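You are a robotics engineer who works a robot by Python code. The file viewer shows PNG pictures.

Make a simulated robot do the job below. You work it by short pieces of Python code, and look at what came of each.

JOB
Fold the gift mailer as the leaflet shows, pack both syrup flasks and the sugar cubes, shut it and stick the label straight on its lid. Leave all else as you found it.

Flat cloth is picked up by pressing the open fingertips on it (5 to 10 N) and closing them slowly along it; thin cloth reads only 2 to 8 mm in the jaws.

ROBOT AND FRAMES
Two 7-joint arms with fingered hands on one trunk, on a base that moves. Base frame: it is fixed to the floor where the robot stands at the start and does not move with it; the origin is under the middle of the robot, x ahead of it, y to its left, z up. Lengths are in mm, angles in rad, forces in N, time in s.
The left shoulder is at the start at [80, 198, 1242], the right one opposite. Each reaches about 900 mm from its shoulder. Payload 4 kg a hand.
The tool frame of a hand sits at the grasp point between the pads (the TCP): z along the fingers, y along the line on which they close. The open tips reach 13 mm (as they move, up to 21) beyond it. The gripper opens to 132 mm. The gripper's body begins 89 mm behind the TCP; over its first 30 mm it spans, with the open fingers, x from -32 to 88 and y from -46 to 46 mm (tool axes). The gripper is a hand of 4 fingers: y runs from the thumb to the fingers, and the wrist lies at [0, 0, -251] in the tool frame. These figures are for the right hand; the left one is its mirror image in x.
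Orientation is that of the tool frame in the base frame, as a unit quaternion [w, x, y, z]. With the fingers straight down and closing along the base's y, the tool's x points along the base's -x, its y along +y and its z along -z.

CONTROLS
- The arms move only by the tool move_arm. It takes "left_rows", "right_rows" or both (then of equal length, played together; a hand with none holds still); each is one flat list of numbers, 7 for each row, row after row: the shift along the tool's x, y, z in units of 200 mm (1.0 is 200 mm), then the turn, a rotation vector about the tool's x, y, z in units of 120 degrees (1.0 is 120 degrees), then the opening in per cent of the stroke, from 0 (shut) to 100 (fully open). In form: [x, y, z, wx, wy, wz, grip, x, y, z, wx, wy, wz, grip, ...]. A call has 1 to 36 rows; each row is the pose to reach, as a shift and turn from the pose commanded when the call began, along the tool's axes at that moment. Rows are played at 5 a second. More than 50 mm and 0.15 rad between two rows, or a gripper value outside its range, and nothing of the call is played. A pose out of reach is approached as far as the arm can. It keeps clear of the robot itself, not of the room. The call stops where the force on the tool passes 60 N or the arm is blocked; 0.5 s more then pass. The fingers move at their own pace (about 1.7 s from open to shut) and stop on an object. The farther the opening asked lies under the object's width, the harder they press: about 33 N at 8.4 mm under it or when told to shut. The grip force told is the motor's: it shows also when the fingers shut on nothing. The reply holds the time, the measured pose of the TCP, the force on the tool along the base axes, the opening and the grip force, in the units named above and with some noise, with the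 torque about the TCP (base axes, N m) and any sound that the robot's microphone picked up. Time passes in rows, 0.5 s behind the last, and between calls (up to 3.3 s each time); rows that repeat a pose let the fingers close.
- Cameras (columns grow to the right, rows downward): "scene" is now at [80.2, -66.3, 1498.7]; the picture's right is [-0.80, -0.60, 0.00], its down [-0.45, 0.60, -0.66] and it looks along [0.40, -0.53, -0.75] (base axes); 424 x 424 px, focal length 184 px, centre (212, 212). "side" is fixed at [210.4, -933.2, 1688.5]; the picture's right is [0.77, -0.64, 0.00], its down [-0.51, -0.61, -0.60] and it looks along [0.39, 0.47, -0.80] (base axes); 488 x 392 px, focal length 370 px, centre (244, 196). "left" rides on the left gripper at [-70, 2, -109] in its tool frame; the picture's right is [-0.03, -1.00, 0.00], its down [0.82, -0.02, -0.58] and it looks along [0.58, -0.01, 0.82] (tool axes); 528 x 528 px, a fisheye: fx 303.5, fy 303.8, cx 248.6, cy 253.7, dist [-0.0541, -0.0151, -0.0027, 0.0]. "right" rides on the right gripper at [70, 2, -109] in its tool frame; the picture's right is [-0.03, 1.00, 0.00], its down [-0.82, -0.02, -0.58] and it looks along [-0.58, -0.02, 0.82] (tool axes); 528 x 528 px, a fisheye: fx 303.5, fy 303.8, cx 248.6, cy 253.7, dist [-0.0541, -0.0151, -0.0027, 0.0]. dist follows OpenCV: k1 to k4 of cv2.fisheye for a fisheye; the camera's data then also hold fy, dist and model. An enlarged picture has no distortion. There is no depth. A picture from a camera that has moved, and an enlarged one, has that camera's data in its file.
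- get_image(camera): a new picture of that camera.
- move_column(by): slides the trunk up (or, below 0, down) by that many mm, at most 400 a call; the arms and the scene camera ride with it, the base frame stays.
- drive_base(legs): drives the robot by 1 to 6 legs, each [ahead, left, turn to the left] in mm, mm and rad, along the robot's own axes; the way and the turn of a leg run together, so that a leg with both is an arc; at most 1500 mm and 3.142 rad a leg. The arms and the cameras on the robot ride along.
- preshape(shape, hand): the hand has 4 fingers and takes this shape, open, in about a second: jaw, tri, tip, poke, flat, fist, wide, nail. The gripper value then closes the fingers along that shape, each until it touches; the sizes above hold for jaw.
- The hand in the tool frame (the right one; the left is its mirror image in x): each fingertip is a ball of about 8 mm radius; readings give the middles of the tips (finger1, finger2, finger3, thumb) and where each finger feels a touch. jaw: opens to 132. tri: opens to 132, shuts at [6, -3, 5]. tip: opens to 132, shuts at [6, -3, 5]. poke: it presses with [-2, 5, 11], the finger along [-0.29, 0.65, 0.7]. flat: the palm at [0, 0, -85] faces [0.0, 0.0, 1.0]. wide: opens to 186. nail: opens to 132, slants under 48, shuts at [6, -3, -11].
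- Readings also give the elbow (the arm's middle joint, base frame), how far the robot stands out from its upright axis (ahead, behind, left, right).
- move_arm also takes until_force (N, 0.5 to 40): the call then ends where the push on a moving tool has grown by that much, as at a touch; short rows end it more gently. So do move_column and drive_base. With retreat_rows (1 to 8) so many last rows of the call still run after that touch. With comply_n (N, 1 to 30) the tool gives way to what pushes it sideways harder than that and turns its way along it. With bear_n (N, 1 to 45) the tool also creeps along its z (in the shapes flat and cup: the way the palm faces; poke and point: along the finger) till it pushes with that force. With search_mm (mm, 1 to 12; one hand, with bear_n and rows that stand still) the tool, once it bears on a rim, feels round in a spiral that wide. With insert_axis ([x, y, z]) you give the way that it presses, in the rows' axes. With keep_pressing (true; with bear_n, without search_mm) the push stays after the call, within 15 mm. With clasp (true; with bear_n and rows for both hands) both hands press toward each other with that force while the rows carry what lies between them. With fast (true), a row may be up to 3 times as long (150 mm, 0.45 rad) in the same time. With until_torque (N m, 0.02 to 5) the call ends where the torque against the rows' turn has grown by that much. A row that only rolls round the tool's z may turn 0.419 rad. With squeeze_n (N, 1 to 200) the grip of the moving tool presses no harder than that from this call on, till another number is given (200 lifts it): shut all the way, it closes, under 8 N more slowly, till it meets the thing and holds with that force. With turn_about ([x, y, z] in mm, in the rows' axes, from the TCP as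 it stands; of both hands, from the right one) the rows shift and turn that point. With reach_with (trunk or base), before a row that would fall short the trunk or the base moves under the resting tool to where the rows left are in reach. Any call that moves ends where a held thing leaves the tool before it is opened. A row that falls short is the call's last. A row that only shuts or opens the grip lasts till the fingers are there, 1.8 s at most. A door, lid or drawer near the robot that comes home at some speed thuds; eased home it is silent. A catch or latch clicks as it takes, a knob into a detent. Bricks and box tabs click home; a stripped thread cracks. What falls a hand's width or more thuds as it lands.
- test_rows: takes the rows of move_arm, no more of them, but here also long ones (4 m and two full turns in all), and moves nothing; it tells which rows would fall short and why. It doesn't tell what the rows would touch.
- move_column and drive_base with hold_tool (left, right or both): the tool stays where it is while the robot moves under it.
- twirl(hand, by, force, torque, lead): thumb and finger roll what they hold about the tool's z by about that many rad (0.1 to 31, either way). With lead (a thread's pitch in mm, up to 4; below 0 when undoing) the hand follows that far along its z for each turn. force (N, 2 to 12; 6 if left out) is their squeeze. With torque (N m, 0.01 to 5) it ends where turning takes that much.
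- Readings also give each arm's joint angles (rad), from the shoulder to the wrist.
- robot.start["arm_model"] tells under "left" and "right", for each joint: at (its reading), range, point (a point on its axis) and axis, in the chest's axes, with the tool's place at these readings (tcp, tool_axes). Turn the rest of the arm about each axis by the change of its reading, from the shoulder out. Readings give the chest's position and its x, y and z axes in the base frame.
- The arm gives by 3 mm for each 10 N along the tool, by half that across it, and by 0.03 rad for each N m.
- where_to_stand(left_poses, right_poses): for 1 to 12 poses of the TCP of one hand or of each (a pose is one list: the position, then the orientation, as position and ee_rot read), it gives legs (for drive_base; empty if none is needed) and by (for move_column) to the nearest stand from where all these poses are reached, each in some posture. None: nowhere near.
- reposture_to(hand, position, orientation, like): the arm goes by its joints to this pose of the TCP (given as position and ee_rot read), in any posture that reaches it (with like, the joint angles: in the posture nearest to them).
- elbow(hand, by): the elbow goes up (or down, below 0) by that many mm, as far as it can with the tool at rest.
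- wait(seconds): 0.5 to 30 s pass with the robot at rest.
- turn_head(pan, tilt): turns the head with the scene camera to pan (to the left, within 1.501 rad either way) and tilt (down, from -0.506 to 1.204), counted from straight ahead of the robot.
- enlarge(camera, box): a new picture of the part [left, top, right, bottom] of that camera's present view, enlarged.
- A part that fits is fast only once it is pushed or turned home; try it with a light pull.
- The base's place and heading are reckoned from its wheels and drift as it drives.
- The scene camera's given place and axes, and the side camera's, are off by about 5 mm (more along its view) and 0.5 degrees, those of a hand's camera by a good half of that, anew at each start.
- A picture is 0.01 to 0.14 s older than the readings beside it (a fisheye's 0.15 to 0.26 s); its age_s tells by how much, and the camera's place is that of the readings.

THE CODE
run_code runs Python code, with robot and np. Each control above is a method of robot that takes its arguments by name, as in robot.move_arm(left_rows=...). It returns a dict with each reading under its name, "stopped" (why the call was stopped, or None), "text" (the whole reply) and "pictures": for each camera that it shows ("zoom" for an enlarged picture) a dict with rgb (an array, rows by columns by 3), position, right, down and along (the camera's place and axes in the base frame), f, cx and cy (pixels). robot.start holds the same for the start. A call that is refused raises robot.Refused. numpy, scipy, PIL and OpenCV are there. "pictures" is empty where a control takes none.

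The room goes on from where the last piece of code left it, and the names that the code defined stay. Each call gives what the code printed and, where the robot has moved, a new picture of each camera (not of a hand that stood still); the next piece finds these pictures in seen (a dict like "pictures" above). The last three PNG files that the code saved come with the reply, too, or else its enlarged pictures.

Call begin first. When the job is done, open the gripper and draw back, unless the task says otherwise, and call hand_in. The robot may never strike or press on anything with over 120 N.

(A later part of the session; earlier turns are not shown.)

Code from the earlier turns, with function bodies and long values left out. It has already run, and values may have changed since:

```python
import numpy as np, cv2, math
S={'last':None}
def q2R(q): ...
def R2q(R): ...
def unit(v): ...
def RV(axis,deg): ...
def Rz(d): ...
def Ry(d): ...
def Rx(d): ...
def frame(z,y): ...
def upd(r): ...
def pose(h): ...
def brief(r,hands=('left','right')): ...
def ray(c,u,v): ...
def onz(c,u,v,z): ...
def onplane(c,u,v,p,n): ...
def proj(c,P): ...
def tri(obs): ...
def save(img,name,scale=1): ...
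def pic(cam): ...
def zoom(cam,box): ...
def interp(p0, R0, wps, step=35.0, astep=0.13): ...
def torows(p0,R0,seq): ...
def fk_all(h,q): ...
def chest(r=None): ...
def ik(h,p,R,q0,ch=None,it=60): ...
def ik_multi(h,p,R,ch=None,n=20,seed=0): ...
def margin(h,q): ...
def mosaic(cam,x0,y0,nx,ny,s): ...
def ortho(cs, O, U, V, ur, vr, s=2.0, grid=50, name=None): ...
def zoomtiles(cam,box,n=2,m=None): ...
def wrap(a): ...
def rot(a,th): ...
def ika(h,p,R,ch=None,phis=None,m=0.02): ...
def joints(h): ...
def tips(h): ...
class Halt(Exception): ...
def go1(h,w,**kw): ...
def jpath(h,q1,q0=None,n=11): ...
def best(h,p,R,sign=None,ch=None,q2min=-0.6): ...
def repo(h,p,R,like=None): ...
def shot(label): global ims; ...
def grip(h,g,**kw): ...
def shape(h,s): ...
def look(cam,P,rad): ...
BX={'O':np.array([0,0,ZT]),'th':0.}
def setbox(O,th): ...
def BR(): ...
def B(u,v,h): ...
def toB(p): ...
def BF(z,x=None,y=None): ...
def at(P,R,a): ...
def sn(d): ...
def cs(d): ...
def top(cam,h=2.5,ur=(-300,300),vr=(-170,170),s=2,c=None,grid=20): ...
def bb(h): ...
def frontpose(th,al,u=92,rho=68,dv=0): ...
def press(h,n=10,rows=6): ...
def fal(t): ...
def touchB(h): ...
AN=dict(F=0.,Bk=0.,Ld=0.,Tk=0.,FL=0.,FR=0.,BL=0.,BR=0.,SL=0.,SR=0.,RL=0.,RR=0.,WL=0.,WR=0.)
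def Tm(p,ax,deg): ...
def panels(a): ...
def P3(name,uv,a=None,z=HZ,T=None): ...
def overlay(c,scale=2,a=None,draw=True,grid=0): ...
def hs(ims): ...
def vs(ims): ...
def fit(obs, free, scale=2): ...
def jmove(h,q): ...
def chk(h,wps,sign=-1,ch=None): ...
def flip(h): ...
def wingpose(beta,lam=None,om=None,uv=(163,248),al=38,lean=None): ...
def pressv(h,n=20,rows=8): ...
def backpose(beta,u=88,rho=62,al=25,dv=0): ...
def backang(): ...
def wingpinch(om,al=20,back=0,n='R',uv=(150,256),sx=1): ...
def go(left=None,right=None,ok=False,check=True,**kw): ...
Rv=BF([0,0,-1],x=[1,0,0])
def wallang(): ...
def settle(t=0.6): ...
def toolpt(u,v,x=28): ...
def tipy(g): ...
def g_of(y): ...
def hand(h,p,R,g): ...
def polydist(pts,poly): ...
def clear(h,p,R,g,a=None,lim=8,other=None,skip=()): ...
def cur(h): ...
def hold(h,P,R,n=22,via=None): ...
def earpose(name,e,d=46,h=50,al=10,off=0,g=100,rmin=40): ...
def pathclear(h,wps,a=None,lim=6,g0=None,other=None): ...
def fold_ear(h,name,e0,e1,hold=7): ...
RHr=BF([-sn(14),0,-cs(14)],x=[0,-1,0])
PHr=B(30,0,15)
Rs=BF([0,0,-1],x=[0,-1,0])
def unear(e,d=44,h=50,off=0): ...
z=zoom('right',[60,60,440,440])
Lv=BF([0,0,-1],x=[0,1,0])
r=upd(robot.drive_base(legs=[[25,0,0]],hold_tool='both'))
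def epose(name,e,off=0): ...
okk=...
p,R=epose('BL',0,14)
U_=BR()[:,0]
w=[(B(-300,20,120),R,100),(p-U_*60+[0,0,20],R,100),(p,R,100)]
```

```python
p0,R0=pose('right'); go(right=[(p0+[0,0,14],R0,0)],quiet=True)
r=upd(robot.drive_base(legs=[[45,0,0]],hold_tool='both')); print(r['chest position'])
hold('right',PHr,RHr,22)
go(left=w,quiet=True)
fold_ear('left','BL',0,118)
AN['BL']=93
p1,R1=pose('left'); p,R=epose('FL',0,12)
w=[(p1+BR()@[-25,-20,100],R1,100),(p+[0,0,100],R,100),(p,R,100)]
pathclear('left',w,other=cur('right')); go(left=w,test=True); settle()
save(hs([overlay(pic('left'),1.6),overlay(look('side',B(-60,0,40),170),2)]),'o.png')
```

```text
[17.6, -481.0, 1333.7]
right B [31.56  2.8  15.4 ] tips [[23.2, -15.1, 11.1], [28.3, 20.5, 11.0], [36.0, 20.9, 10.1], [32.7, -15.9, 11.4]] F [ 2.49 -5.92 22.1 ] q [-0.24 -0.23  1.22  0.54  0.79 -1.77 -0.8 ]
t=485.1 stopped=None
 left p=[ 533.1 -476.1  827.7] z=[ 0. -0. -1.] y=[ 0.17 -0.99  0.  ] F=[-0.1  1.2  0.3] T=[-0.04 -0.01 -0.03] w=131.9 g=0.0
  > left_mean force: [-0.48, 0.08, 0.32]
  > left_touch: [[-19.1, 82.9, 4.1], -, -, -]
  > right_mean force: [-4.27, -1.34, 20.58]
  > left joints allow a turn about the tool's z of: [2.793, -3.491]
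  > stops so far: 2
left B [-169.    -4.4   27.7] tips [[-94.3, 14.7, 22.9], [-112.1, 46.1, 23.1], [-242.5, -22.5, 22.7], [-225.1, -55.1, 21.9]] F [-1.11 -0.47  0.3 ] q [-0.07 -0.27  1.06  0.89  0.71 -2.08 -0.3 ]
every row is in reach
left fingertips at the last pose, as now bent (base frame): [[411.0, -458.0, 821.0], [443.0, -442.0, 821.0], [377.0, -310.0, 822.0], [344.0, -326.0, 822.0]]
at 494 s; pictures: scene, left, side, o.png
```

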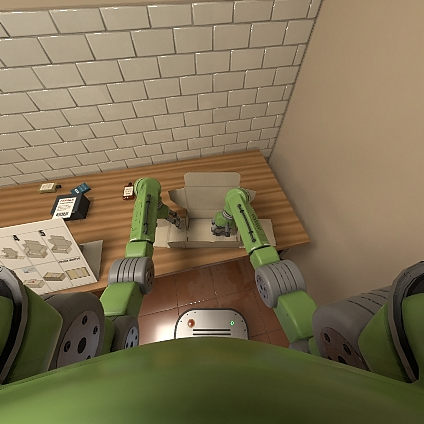

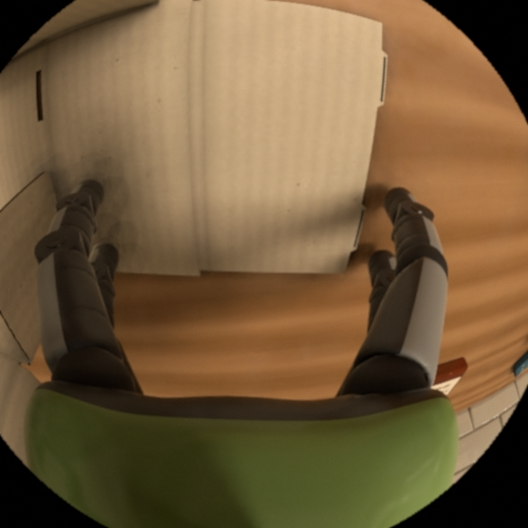

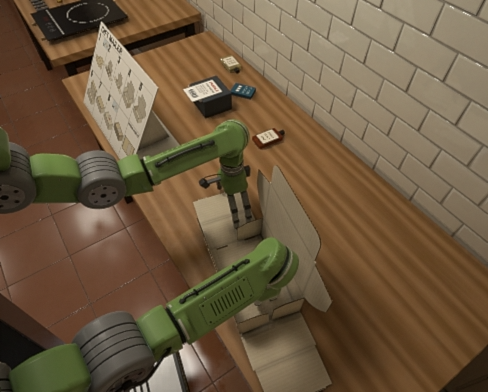

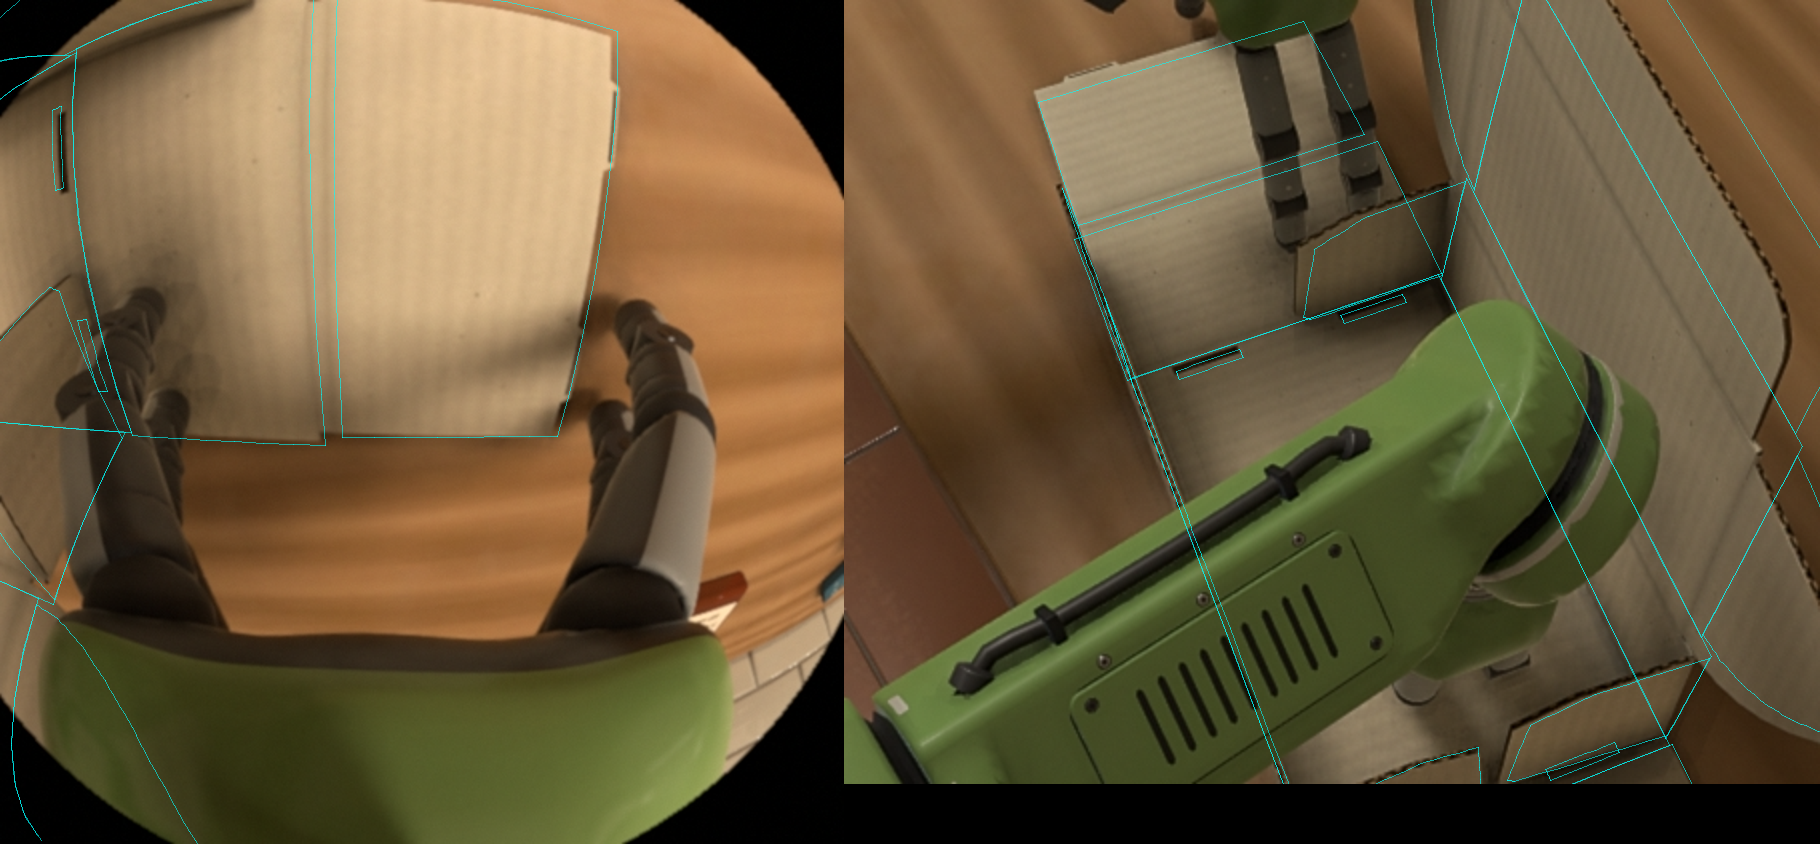

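```python
AN.update(Bk=89,BL=91)
go(left=w[:1],quiet=True)
p0,R0=pose('right'); go(right=[(p0+[0,0,14],R0,0)],quiet=True)
r=upd(robot.drive_base(legs=[[-55,0,0]],hold_tool='both')); print(r['chest position'])
hold('right',PHr,RHr,22)
go(left=w[1:],quiet=True,step=25)
fold_ear('left','FL',0,120)
AN['FL']=93
p,R=pose('left'); Lo=BF([0,0,-1],x=[1,0,0])
go(left=[(p+BR()@[-25,0,100],R,100),(B(-190,0,130),Lo,60)],quiet=True); settle()
z=zoom('left',[60,60,440,440]); save(overlay(z,2.6),'o2.png')
```

```text
[-30.1, -465.6, 1326.5]
right B [29.92  1.09 16.5 ] tips [[21.3, -16.7, 12.2], [24.8, 19.4, 12.4], [34.5, 19.2, 11.2], [30.7, -18.2, 13.4]] F [ 2.11 -6.04 21.1 ] q [-0.22  0.06  1.06  0.37  0.77 -1.73 -0.84]
t=509.2 stopped=None
 left p=[ 539.7 -481.8  823.7] z=[ 0.  0. -1.] y=[-0.75 -0.66 -0.  ] F=[ 0.9  0.1 -0.1] T=[ 0.    0.04 -0.03] w=132.0 g=0.0
  > left_mean force: [0.5, 1.12, -0.23]
  > left_touch: [-, [17.8, 82.2, 5.1], -, -]
  > right_mean force: [-5.86, 0.17, 22.84]
  > left joints allow a turn about the tool's z of: [1.745, -4.363]
  > stops so far: 2
left B [-165.67    3.66   23.7 ] tips [[-110.8, -49.5, 17.3], [-92.9, -18.2, 18.7], [-219.7, 56.7, 19.1], [-238.2, 24.8, 18.3]] F [-0.38  0.82 -0.1 ] q [-0.08  0.07  0.83  0.8   0.71 -2.09 -1.31]
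at 523 s; pictures: scene, left, side, o2.png
```

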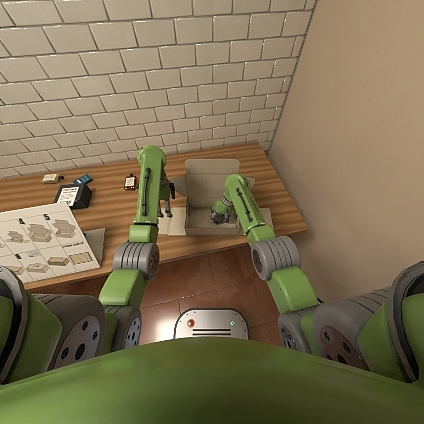

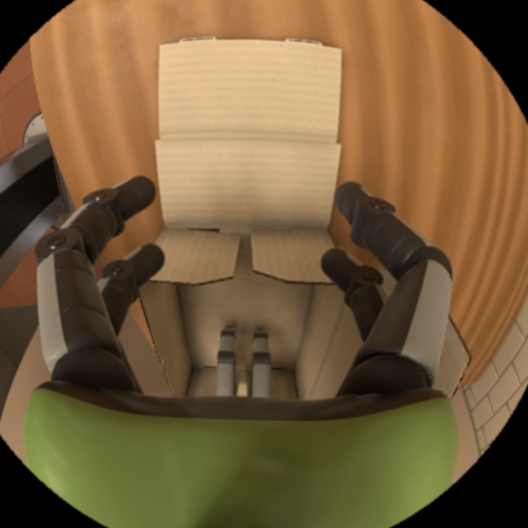

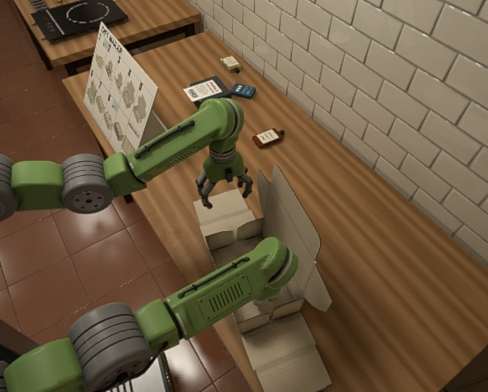

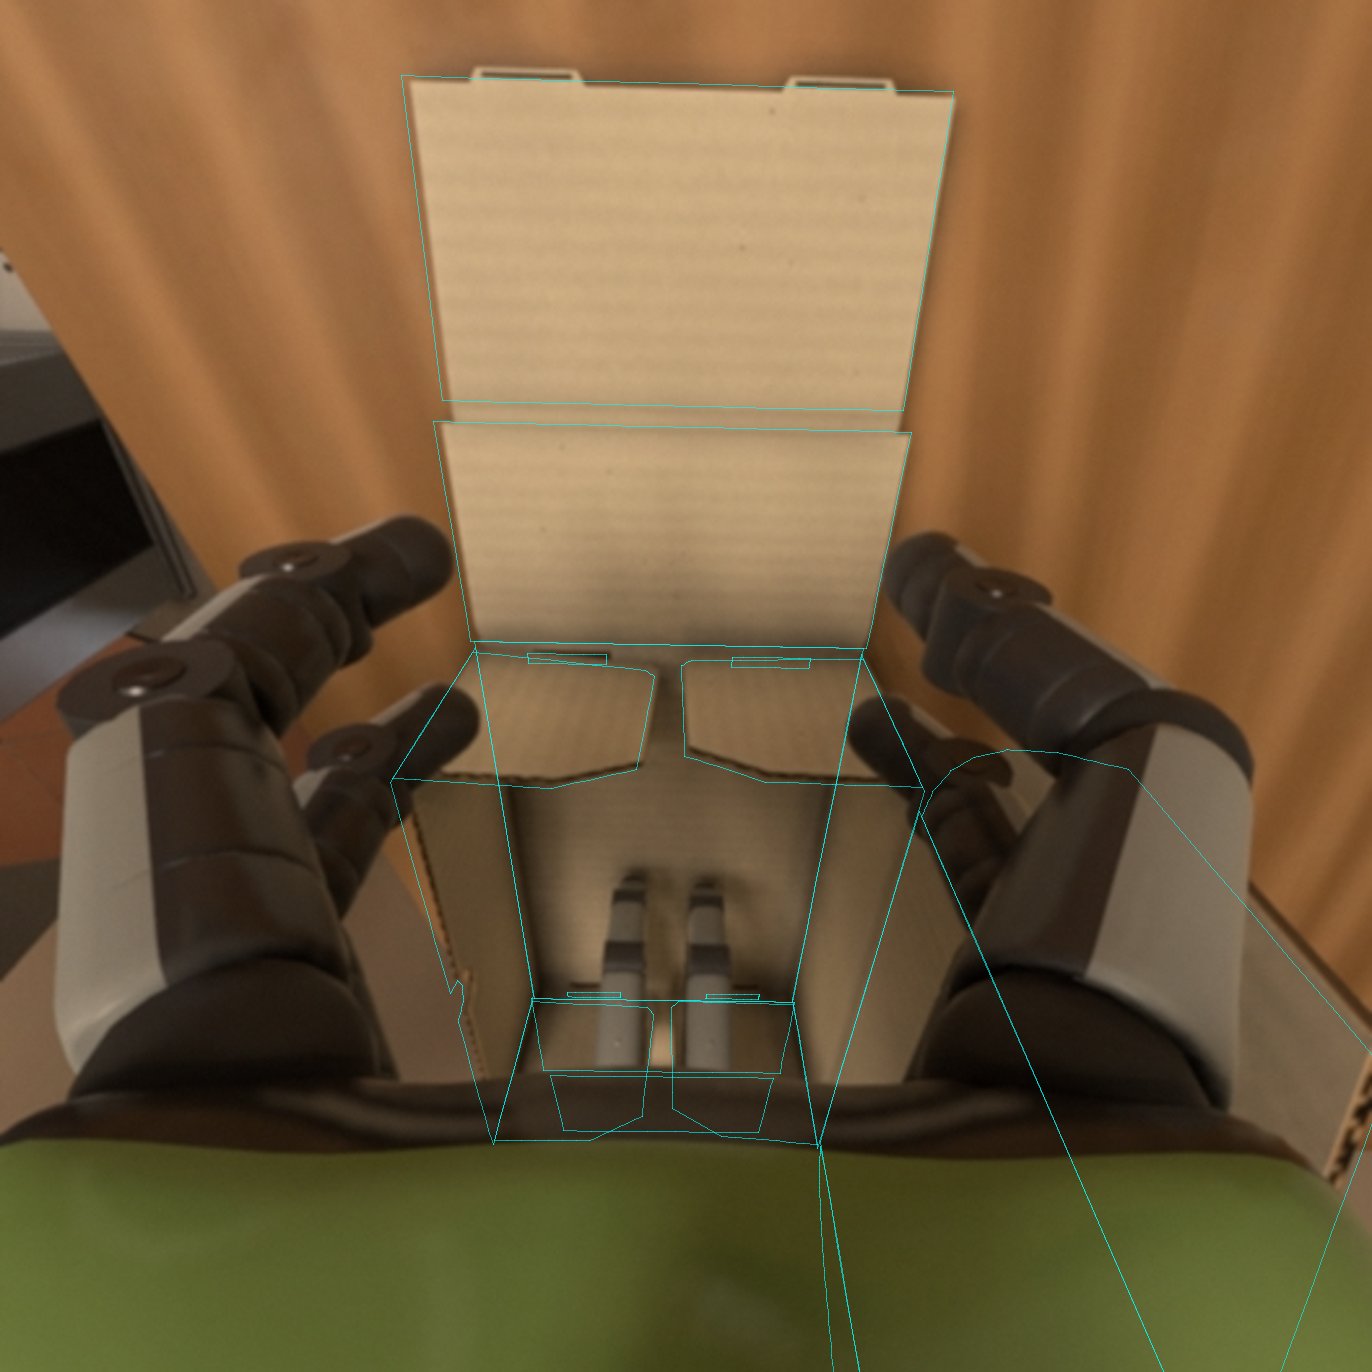

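```python
AN.update(F=88.5,Bk=89,FL=93,BL=91)
def SB(s_,so,v,h): return B(s_*(121+so),v,h)
def sideR(s_,al): return BF([-s_*sn(al),0,-cs(al)],y=[-s_,0,0])   # +y pair is the inner one
def ball(sig,r,rho):
    B1=np.array([81.5*cs(sig),1.25+81.5*sn(sig)]); B2=B1+6.5*np.array([cs(sig+r/2),sn(sig+r/2)]); a=sig+r
    return B2+rho*np.array([cs(a),sn(a)])+9.3*np.array([sn(a),-cs(a)])
def st1(s_,sig,r=None,ds=0,g=25):
    r=min(32,0.9*sig) if r is None else r; P=ball(sig,r,58); P[1]=max(P[1],11); R=sideR(s_,np.interp(sig,[10,90],[34,12]))
    return at(SB(s_,P[0]+ds,0,P[1]),R,[0,-tipy(g),5]),R,g
def st2(s_,sig,r,off=0,rho=57,outer=None):
    a=sig+r; P=ball(sig,r,rho)+off*np.array([sn(a),-cs(a)])
    if outer is None:
        if r<=45: al=22; Q=P+148*np.array([cs(al),-sn(al)])
        else:
            P45=ball(90,45,rho)+148*np.array([cs(22),-sn(22)])
            Q=np.array([np.interp(r,[45,70,90,100],[P45[0],42,13,10]),np.interp(r,[45,70,90,110,135,160,180],[P45[1],76,66,58,45,32,26])])
    else: Q=np.array(outer)
    d=Q-P; half=min(74,np.linalg.norm(d)/2); al=np.degrees(np.arctan2(-d[1],d[0])); R=sideR(s_,al)
    return at(SB(s_,P[0],0,P[1]),R,[0,half,5]),R,g_of(half)
PHr=B(38,0,15); oth=('right',PHr,RHr,0)
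for sig,ds in ((0,36),(5,0),(20,0),(45,0),(70,0),(90,0)):
    p,R,g=st1(-1,sig,ds=ds); print('s1',sig,clear('left',p,R,g,dict(AN,SL=sig,RL=min(32,.9*sig)),other=oth),best('left',p,R,-1),(p-251*R[:,2]).round(0))
for sig,r,off in ((60,0,15),(60,0,0),(75,20,0),(90,35,0),(90,60,0),(90,90,0),(90,110,0),(90,135,0),(90,160,0),(90,178,0)):
    p,R,g=st2(-1,sig,r,off); print('s2',sig,r,'g%.0f'%g,clear('left',p,R,g,dict(AN,SL=sig,RL=r),other=oth),best('left',p,R,-1),(p-251*R[:,2]).round(0))
```

```text
s1 0 table:tip- 3 [ 0.44  0.4   0.48  0.66  1.34 -2.24 -1.17] [ 618. -234. 1037.]
s1 5 RL:dist- -6(out) table:tip- 3 [ 0.38  0.36  0.38  0.86  1.39 -2.28 -1.05] [ 607. -267. 1037.]
s1 20 RL:tip- 0(out) [ 0.34  0.24  0.64  0.87  1.48 -2.43 -0.84] [ 600. -290. 1092.]
s1 45 RL:tip- 0(out) [ 0.18  0.07  1.01  0.81  1.44 -2.51 -0.61] [ 575. -365. 1162.]
s1 70 RL:tip- 0(out) [-0.    0.03  1.11  0.81  1.32 -2.52 -0.45] [ 547. -448. 1194.]
s1 90 RL:tip- 0(out) [-0.16  0.06  1.11  0.79  1.18 -2.47 -0.37] [ 524. -519. 1199.]
s2 60 0 g100  [ 0.36  0.24  0.7   0.87  1.37 -2.51 -0.83] [ 604. -278. 1124.]
s2 60 0 g100 RL:tip+ 0(out) [ 0.34  0.19  0.81  0.82  1.36 -2.49 -0.82] [ 599. -290. 1132.]
s2 75 20 g100 RL:tip+ 0(out) [ 0.23  0.11  0.9   0.87  1.42 -2.54 -0.65] [ 582. -342. 1154.]
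s2 90 35 g100 RL:tip+ 0(out) [ 0.12  0.06  0.94  0.88  1.36 -2.46 -0.61] [ 565. -393. 1151.]
s2 90 60 g81 RL:tip+ 0(out) [ 0.06  0.08  0.84  0.97  1.33 -2.41 -0.58] [ 556. -421. 1138.]
s2 90 90 g49 BL:tip- 8(out) SL:tip- 4(out) RL:tip+ 0(out) [-0.02  0.14  0.64  1.1   1.29 -2.36 -0.56] [ 545. -454. 1118.]
s2 90 110 g45 FL:tip- 7(out) BL:tip- 5(out) SL:tip- 1(out) RL:tip+ 0(out) [-0.1   0.17  0.59  1.13  1.13 -2.35 -0.53] [ 533. -490. 1115.]
s2 90 135 g36 FL:tip- 7(out) BL:tip- 5(out) SL:tip- 1(out) RL:tip+ 0(out) [-0.16  0.13  0.69  0.99  0.92 -2.26 -0.58] [ 524. -518. 1103.]
s2 90 160 g22 FL:tip- 7(out) BL:tip- 5(out) SL:tip- 1(out) RL:tip+ 0(out) [-0.18  0.21  0.5   1.11  0.86 -2.28 -0.56] [ 521. -527. 1089.]
s2 90 178 g9 FL:tip+ 2(in) BL:tip+ 5(in) SL:tip- 1(out) RL:tip+ 0(out) [-0.19  0.13  0.7   0.92  0.75 -2.18 -0.63] [ 520. -530. 1082.]
at 523 s; pictures: none, as the robot has not moved
```

```python
def tilt_box(h,s_,deg=4.3):
    # h pinches the front wall and raises side s_
    Rp=BF([0,0,-1],x=[1,0,0]); p,R=pose(h)
    go1(h,[(p+[0,0,30],R,0),(B(-s_*10,-15,125),R,10)],quiet=True)
    vv=-76.5-55*cs(AN['F'])
    go1(h,[(B(s_*5,-70,125),Rp,35),(B(s_*5,vv,105),Rp,35),(B(s_*5,vv,58),Rp,35)],quiet=True)
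    r=grip(h,0,squeeze_n=20); r=settle(); brief(r,(h,))
    p,R=pose(h); piv=B(-s_*121,-76,0); ax=BR()[:,1]; S['pinch0']=(p,R)
    go1(h,[(piv+RV(ax,-s_*a)@(p-piv)+[0,0,0.5],RV(ax,-s_*a)@R,0) for a in np.linspace(0,deg,5)[1:]]); bb(h)
p,R,g=st1(-1,0,ds=42)
go(left=[(B(-260,0,140),sideR(-1,15),g),(p+[0,0,50],R,g)],quiet=True)
tilt_box('right',-1)
go(left=[(p+[0,0,2],R,g)],step=10); bb('left'); settle()
save(zoom('left',[60,60,440,440])['rgb'],'o.png',1.5)
```

```text
t=535.2 stopped=None
 right p=[ 410.9 -607.9  858.1] z=[-0.01  0.   -1.  ] y=[-0.95  0.32  0.01] F=[ 0.6  1.8 -1.3] T=[-0.02  0.02  0.04] w=0.0 g=20.2
  > left_mean force: [-0.35, 0.24, 0.09]
  > right_mean force: [0.27, -0.03, 0.03]
  > right_touch: [[17.6, 2.6, 3.8], [-18.5, 1.9, 3.7], [-17.9, -1.1, 4.6], [17.6, -1.2, 4.6]]
  > stops so far: 2
t=536.5 stopped=None
 right p=[ 410.5 -612.4  866.3] z=[ 0.02  0.07 -1.  ] y=[-0.95  0.31  0.01] F=[ 0.1 -0.7 -0.5] T=[-0.1   0.05  0.03] w=0.0 g=20.6
  > right_touch: [[18.8, 2.4, 4.1], [-18.4, 2.2, 3.8], [-17.7, -1.1, 4.4], [18.7, -1.0, 4.3]]
  > right joints allow a turn about the tool's z of: [5.061, -1.222]
  > stops so far: 2
right B [ -0.99 -77.77  66.3 ] tips [[16.7, -84.6, 60.2], [-18.7, -85.3, 62.2], [-20.1, -72.3, 63.5], [17.4, -72.2, 59.8]] F [ 0.63  0.32 -0.5 ] q [-0.43 -0.27  1.34  0.69  0.8  -2.13 -1.96]
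t=538.4 stopped=None
 left p=[ 572.8 -361.6  830.5] z=[-0.18 -0.53 -0.83] y=[-0.26 -0.78  0.56] F=[-0.2  0.  -0.9] T=[-0.02  0.01  0.  ] w=33.3 g=0.1
  > right_touch: [[18.8, 2.6, 4.1], [-17.9, 1.7, 3.7], [-18.4, -1.5, 4.0], [17.5, -1.4, 4.9]]
  > left joints allow a turn about the tool's z of: [1.92, -4.363]
  > stops so far: 2
left B [-290.17   -2.83   30.5 ] tips [[-267.0, -21.3, 38.9], [-267.4, 15.1, 40.3], [-307.1, 14.5, 12.8], [-307.1, -20.4, 12.4]] F [ 0.06 -0.19 -0.9 ] q [ 0.46  0.32  0.77  0.38  1.28 -2.15 -1.27]
at 539 s; pictures: scene, right, left, side, o.png
```

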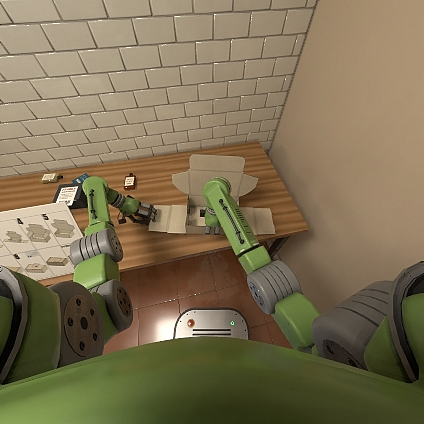

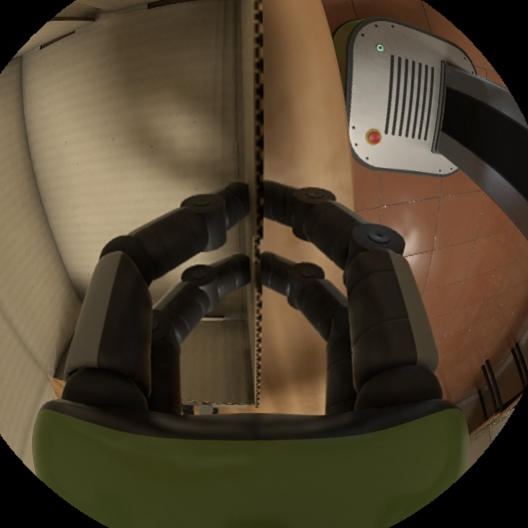

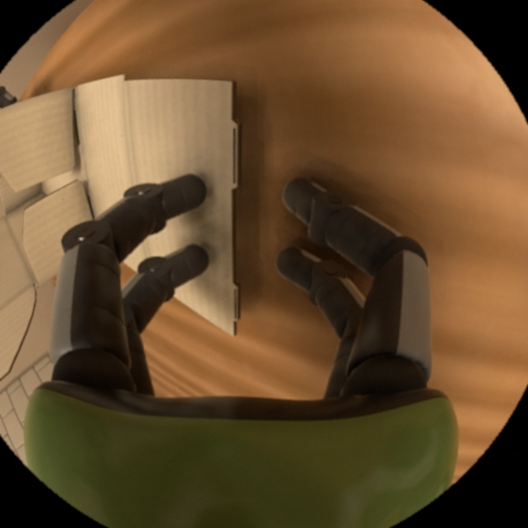

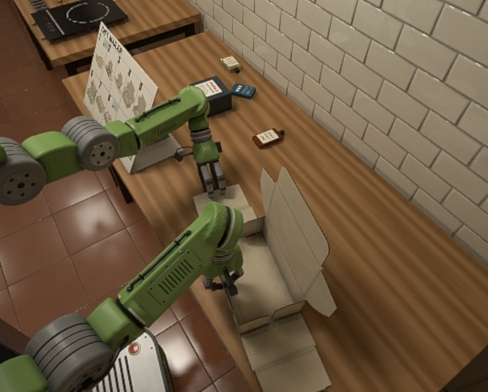

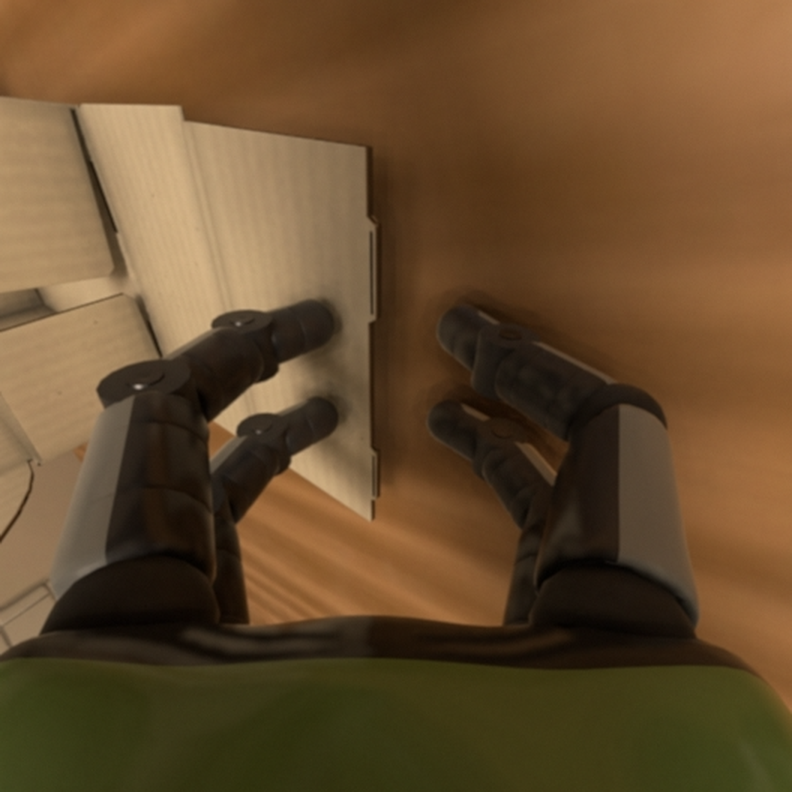

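```python
def setdown_hold(h,PH,RH_):
    p,R=S['pinch0']; go1(h,[(p+[0,0,0.3],R,0,5)],quiet=True); grip(h,30)
    p,R=pose(h); go1(h,[(p+[0,0,60],R,30)],quiet=True)
    hold(h,PH,RH_,22,via=[(PH+BR()@[0,-12,105],RH_,0),(PH+[0,0,60],RH_,0)])
p,R,g=st1(-1,5,ds=2)
go(left=[(p,R,g)],step=8); bb('left')
setdown_hold('right',PHr,RHr); settle()
AN.update(SL=6,RL=5)
save(hs([overlay(pic('right'),1.6),overlay(look('side',B(-90,0,40),190),2)]),'o.png')
```

```text
t=540.4 stopped=None
 left p=[ 562.9 -399.8  828.5] z=[-0.18 -0.53 -0.83] y=[-0.26 -0.79  0.56] F=[-0.4  0.5 -0.3] T=[ 0.01 -0.03  0.06] w=33.4 g=0.1
  > right_touch: [[18.0, 2.5, 3.9], [-18.3, 2.1, 3.4], [-18.3, -1.0, 4.1], [17.6, -1.7, 5.0]]
  > left joints allow a turn about the tool's z of: [1.92, -4.363]
  > stops so far: 2
left B [-250.8    -0.18   28.5 ] tips [[-227.6, -18.5, 36.8], [-228.1, 17.9, 38.3], [-267.8, 17.1, 10.8], [-267.7, -17.8, 10.5]] F [-0.35 -0.54 -0.3 ] q [ 0.39  0.23  0.84  0.42  1.28 -2.12 -1.22]
right B [40.26  1.37 16.1 ] tips [[32.7, -16.9, 12.1], [32.4, 19.3, 13.2], [42.7, 19.2, 11.7], [42.6, -17.8, 11.6]] F [ 5.56 -6.27 21.8 ] q [-0.2   0.03  1.18  0.29  0.78 -1.75 -0.86]
at 552 s; pictures: scene, right, left, side, o.png
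```

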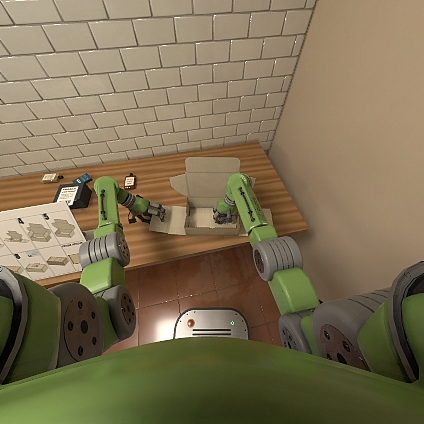

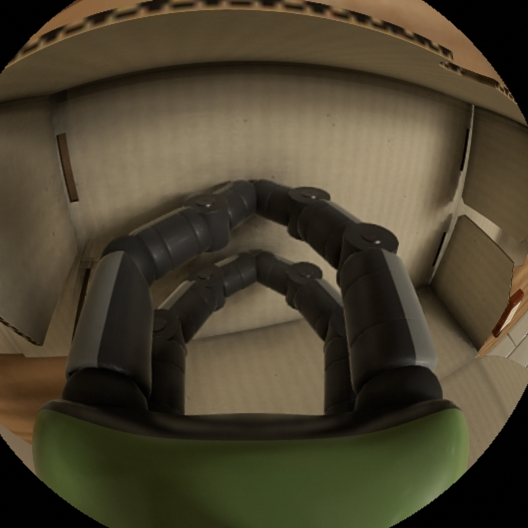

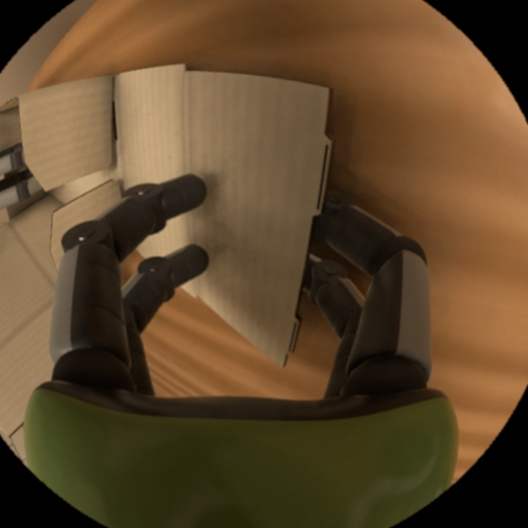

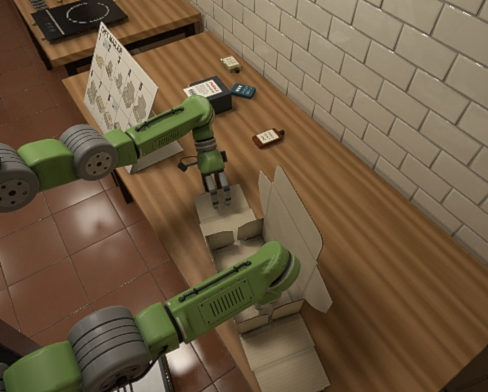

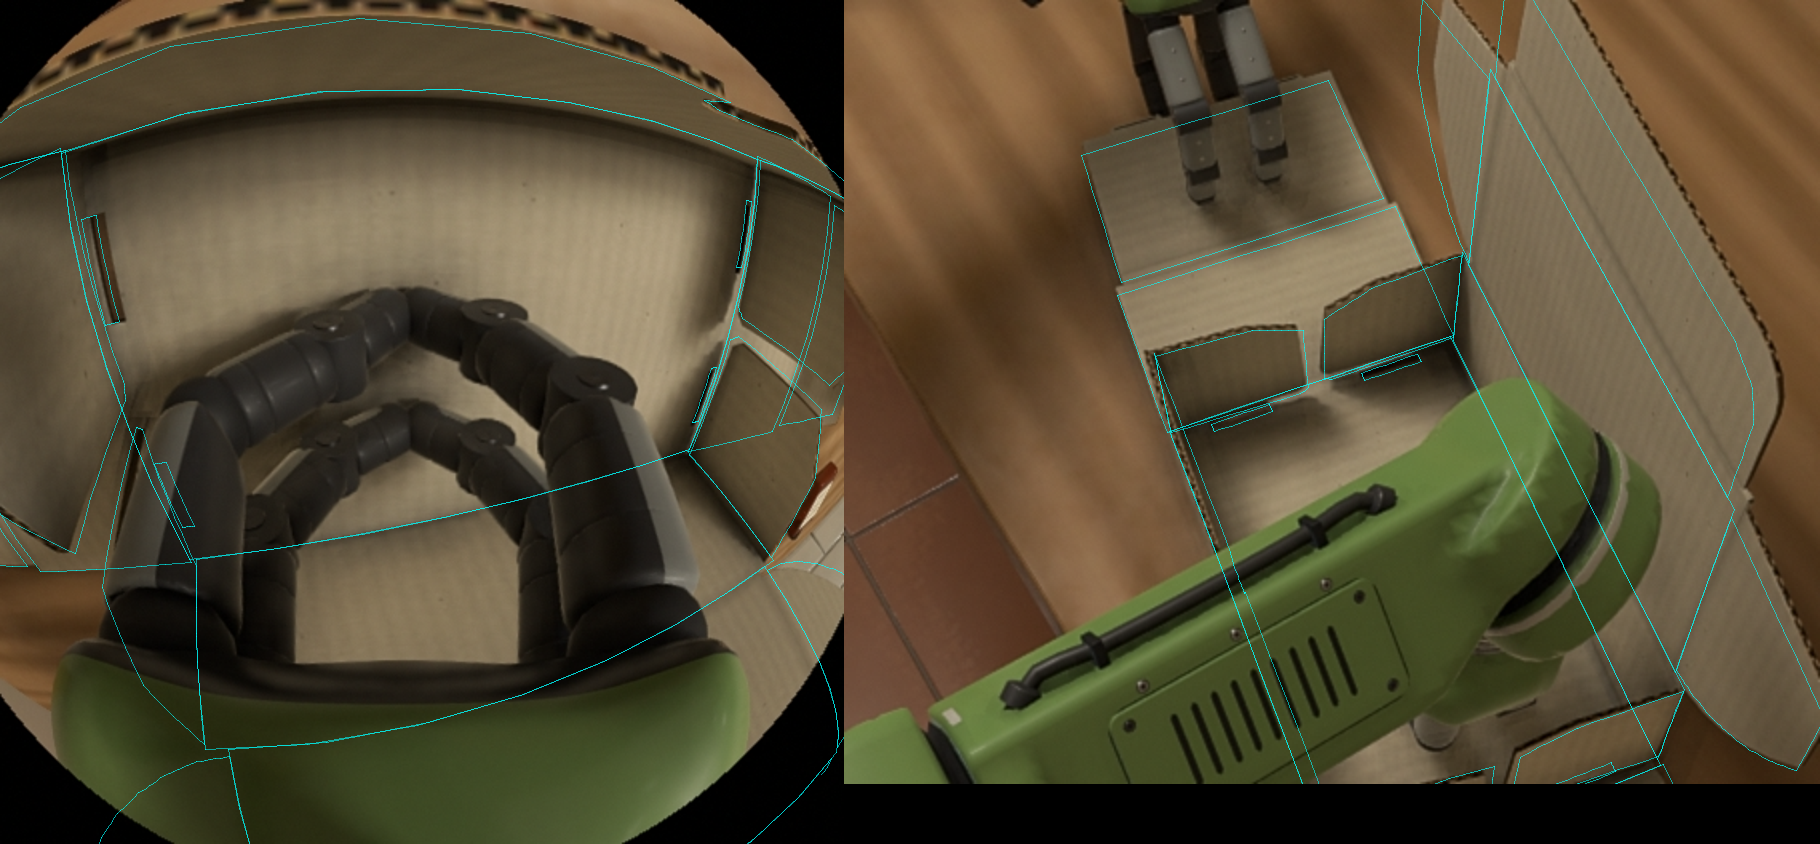

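```python
setbox(B(-1.5,0,0),BX['th']); AN.update(F=86,Bk=87)
w=[st1(-1,s) for s in np.linspace(7,70,14)]; w+=[w[-1]]*2
go(left=w); bb('left')
AN.update(SL=70,RL=32)
save(hs([overlay(pic('left'),1.6),overlay(look('scene',B(-90,0,70),170),2)]),'o.png')
```

```text
t=556.0 stopped=None
 left p=[ 522.8 -518.3  955.5] z=[-0.1  -0.28 -0.95] y=[-0.3  -0.91  0.3 ] F=[ 0.3 -0.1  0.3] T=[ 0.01  0.02 -0.01] w=33.5 g=0.1
  > left_mean force: [0.25, 0.5, -0.15]
  > left_touch: [-, -, -, [-18.3, -17.7, 6.7]]
  > right_mean force: [-6.87, -2.37, 21.31]
  > left joints allow a turn about the tool's z of: [2.793, -3.84]
  > stops so far: 2
left B [-124.2    -0.87  155.5 ] tips [[-99.5, -19.2, 156.9], [-99.7, 17.2, 158.3], [-146.8, 17.1, 143.8], [-145.4, -20.4, 144.3]] F [0.   0.32 0.3 ] q [ 0.   -0.04  1.41  0.48  1.17 -2.32 -0.64]
at 556 s; pictures: scene, left, side, o.png
```

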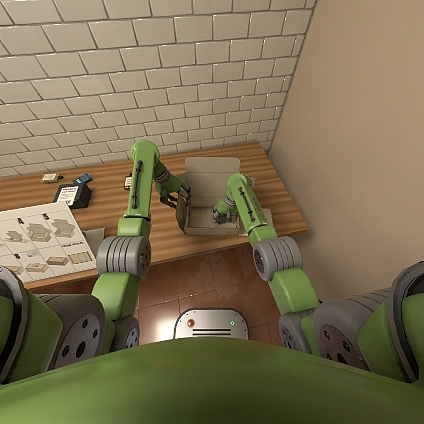

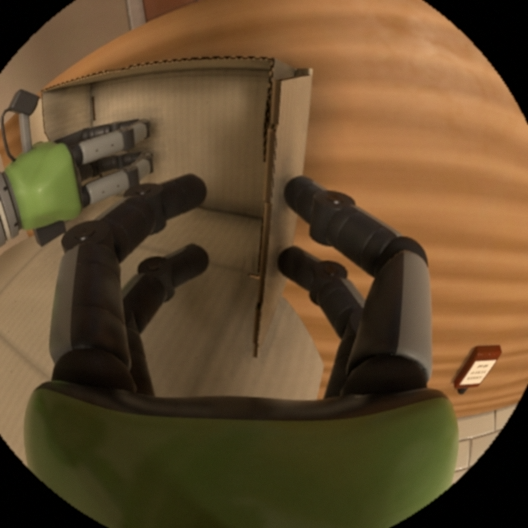

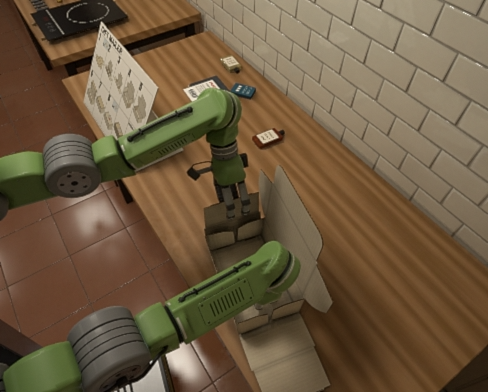

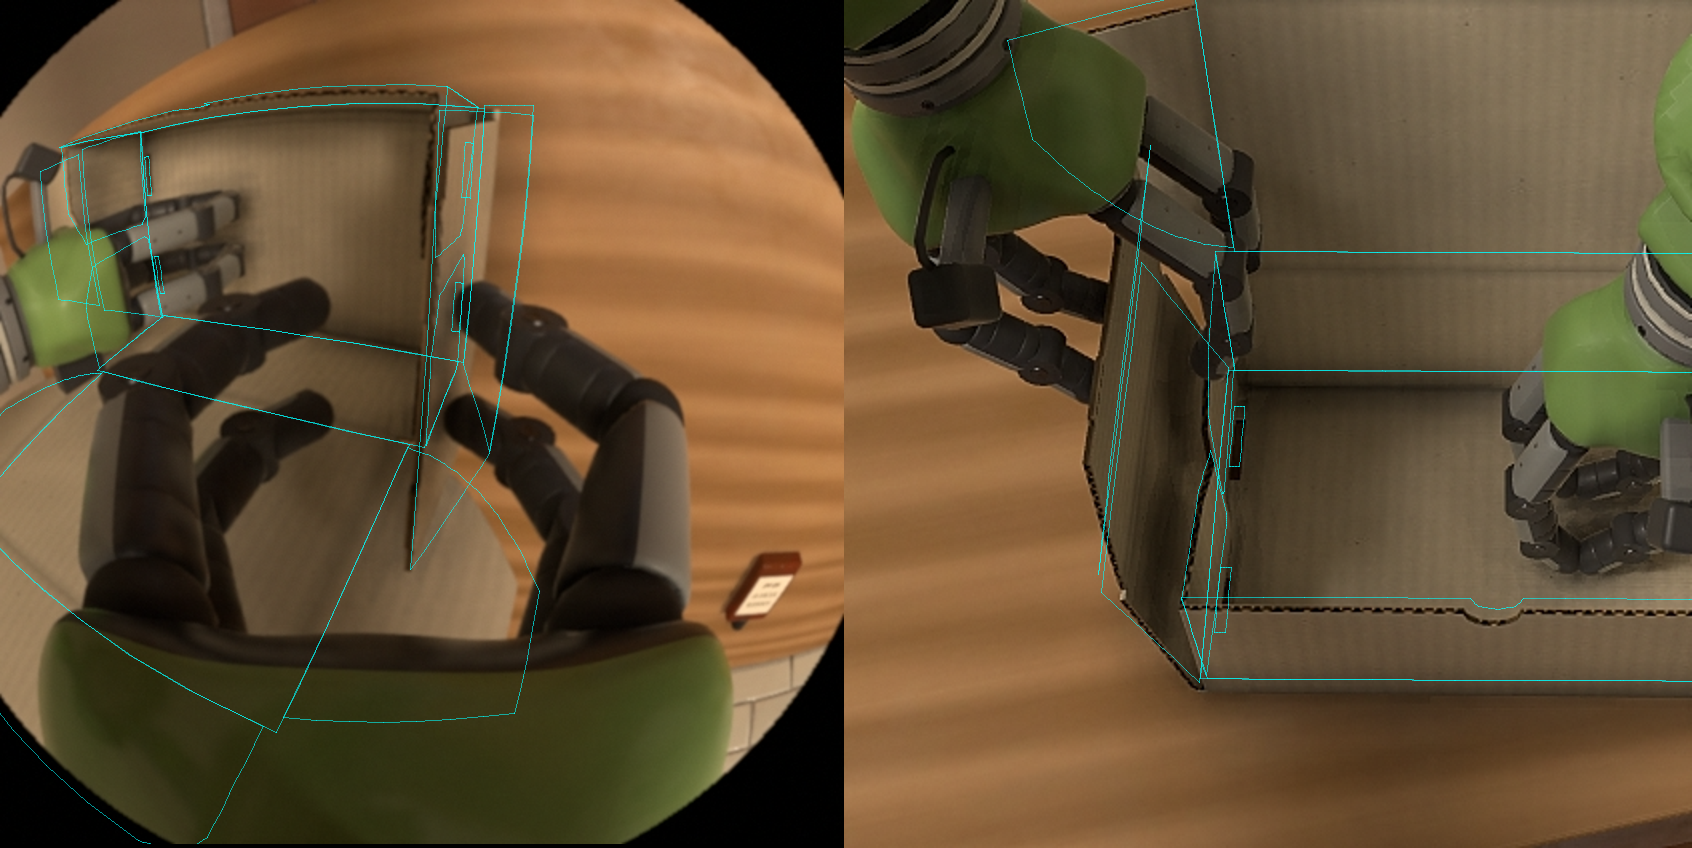

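```python
w=[st1(-1,s,r) for s,r in ((78,22),(84,20),(90,18),(90,24),(90,30))]; w+=[w[-1]]*3
go(left=w); bb('left')
AN.update(SL=90,RL=30)
i1=overlay(pic('left'),1.6)
r=upd(robot.wait(seconds=6))
w=[st1(-1,s,r) for s,r in ((90,15),(82,8),(74,3),(66,0),(58,0))]
go(left=w,quiet=True); settle()
AN.update(SL=66,RL=3)
save(hs([i1,overlay(pic('left'),1.6)]),'o.png')
```

```text
t=558.1 stopped=None
 left p=[ 509.8 -564.7  952.5] z=[-0.06 -0.2  -0.98] y=[-0.31 -0.93  0.21] F=[0.9 2.1 0.4] T=[ 0.06  0.01 -0.03] w=32.8 g=0.0
  > left_mean force: [0.56, 1.66, -0.02]
  > left_touch: [-, -, [17.8, -17.4, 9.0], [-19.5, -19.1, 9.7]]
  > right_mean force: [-6.41, -2.53, 21.26]
  > left joints allow a turn about the tool's z of: [2.967, -3.665]
  > stops so far: 2
left B [-76.07   1.42 152.5 ] tips [[-51.4, -16.9, 151.4], [-51.4, 19.5, 153.2], [-98.7, 19.3, 143.7], [-98.2, -18.1, 143.2]] F [-2.28  0.19  0.4 ] q [-0.15 -0.01  1.39  0.48  1.04 -2.28 -0.54]
at 566 s; pictures: scene, left, side, o.png
```

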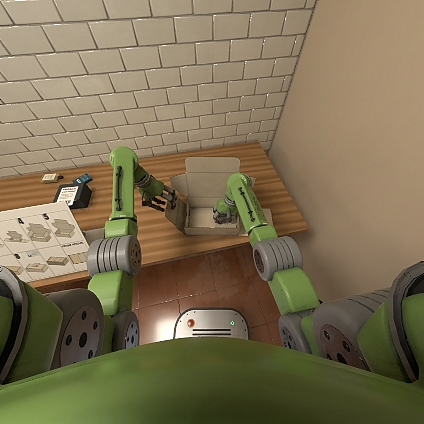

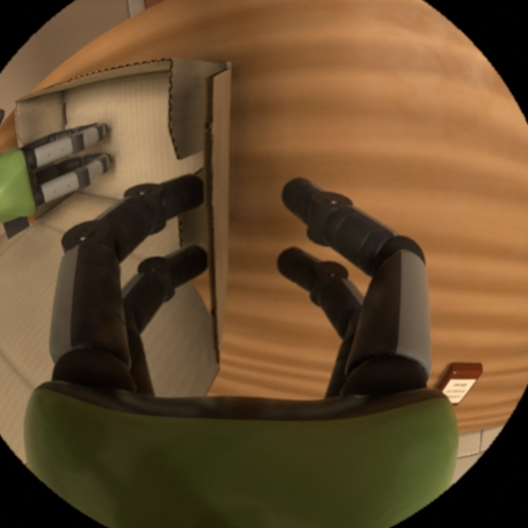

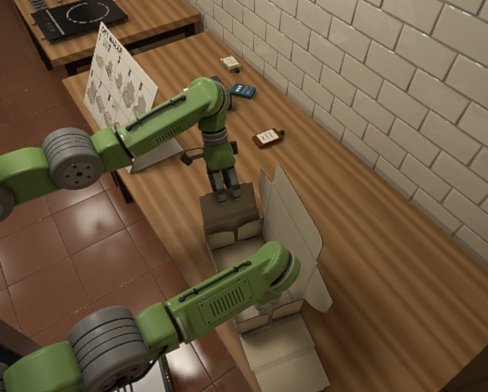

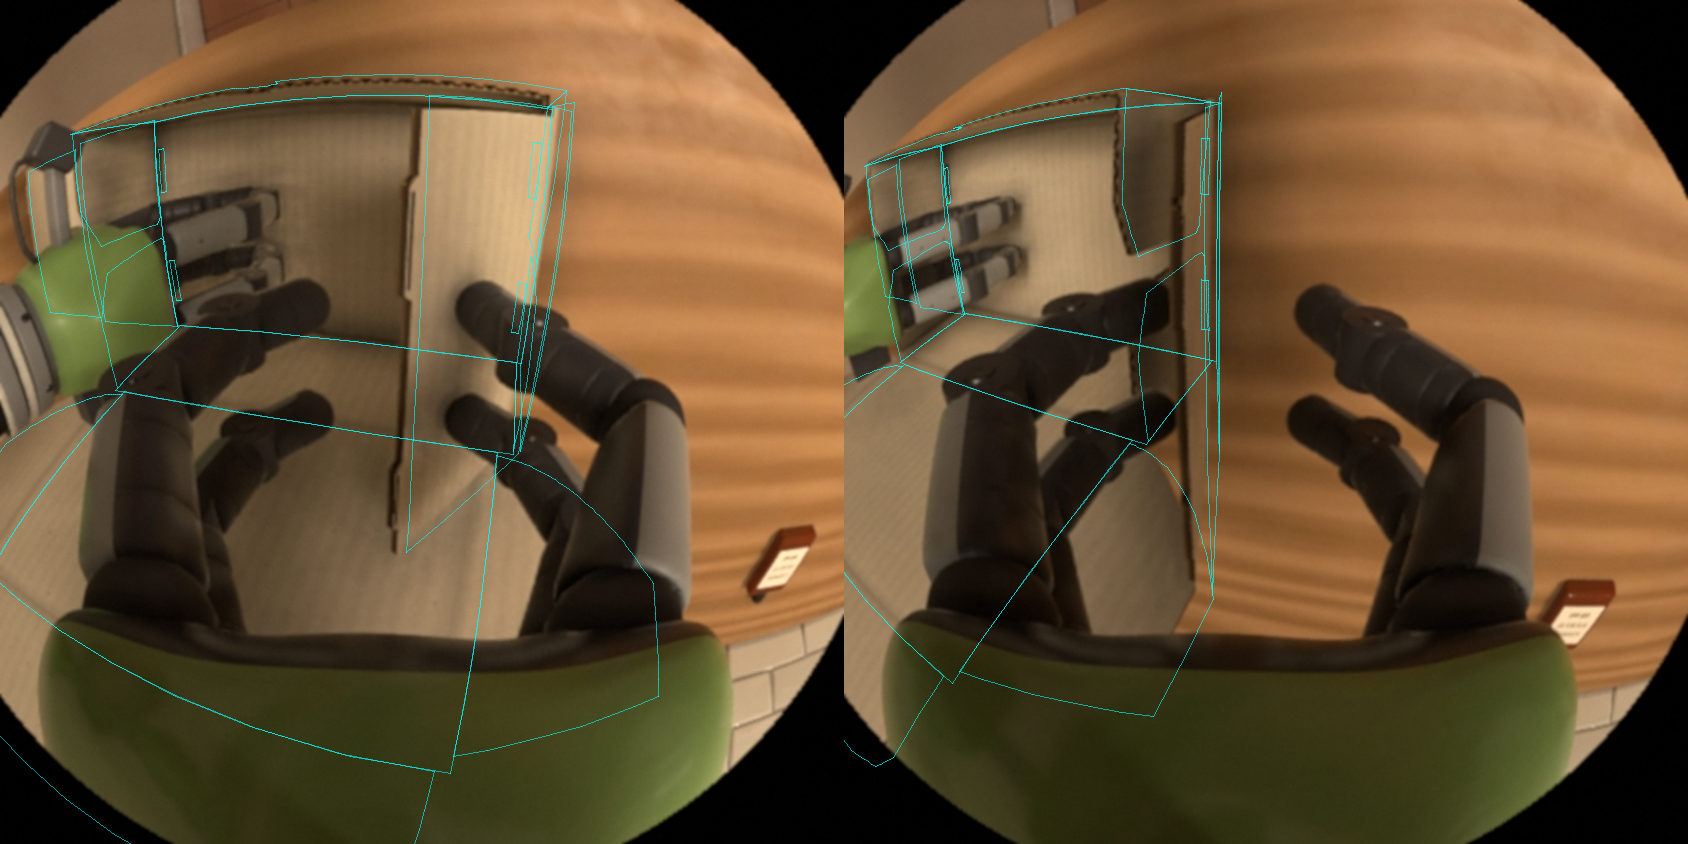

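```python
AN.update(SL=67,RL=7)
def to_st2(h,s_):
    n='L' if s_<0 else 'R'
    p,R=pose(h); p2,R2,g=st2(s_,AN['S'+n],AN['R'+n],16); U_=BR()[:,0]*s_
    w=[(p-U_*4+[0,0,15],R,25),(p+U_*8+[0,0,50],R,25),(p2+[0,0,70],R2,25)]
    pathclear(h,w,lim=3); go1(h,w,quiet=True); grip(h,100)
    w=[(p2,R2,100)]; pathclear(h,w,lim=3); go1(h,w,quiet=True,step=20)
to_st2('left',-1)
w=[st2(-1,s,r) for s,r in ((67,7),(74,12),(81,15),(88,16),(90,25),(90,35),(90,45))]; w+=[w[-1]]*2
go(left=w); bb('left')
AN.update(SL=90,RL=45)
save(hs([overlay(pic('left'),1.6),overlay(look('scene',B(-90,0,70),170),2)]),'o.png')
```

```text
t=572.8 stopped=None
 left p=[ 532.1 -489.9  912.7] z=[-0.12 -0.36 -0.93] y=[-0.29 -0.88  0.38] F=[0.7 1.2 0.6] T=[-0.08  0.05 -0.02] w=131.5 g=0.1
  > left_mean force: [0.53, 1.9, 0.65]
  > left_touch: [[-21.0, 81.3, 10.7], -, -, -]
  > right_mean force: [-6.24, -2.86, 21.13]
  > left joints allow a turn about the tool's z of: [2.793, -4.014]
  > stops so far: 2
left B [-154.08   -1.    112.7 ] tips [[-83.4, -19.1, 135.8], [-83.5, 17.5, 136.3], [-220.9, 17.8, 79.7], [-221.5, -19.6, 80.3]] F [-1.36  0.29  0.6 ] q [ 0.11 -0.05  1.32  0.48  1.18 -2.21 -0.82]
at 573 s; pictures: scene, left, side, o.png
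```

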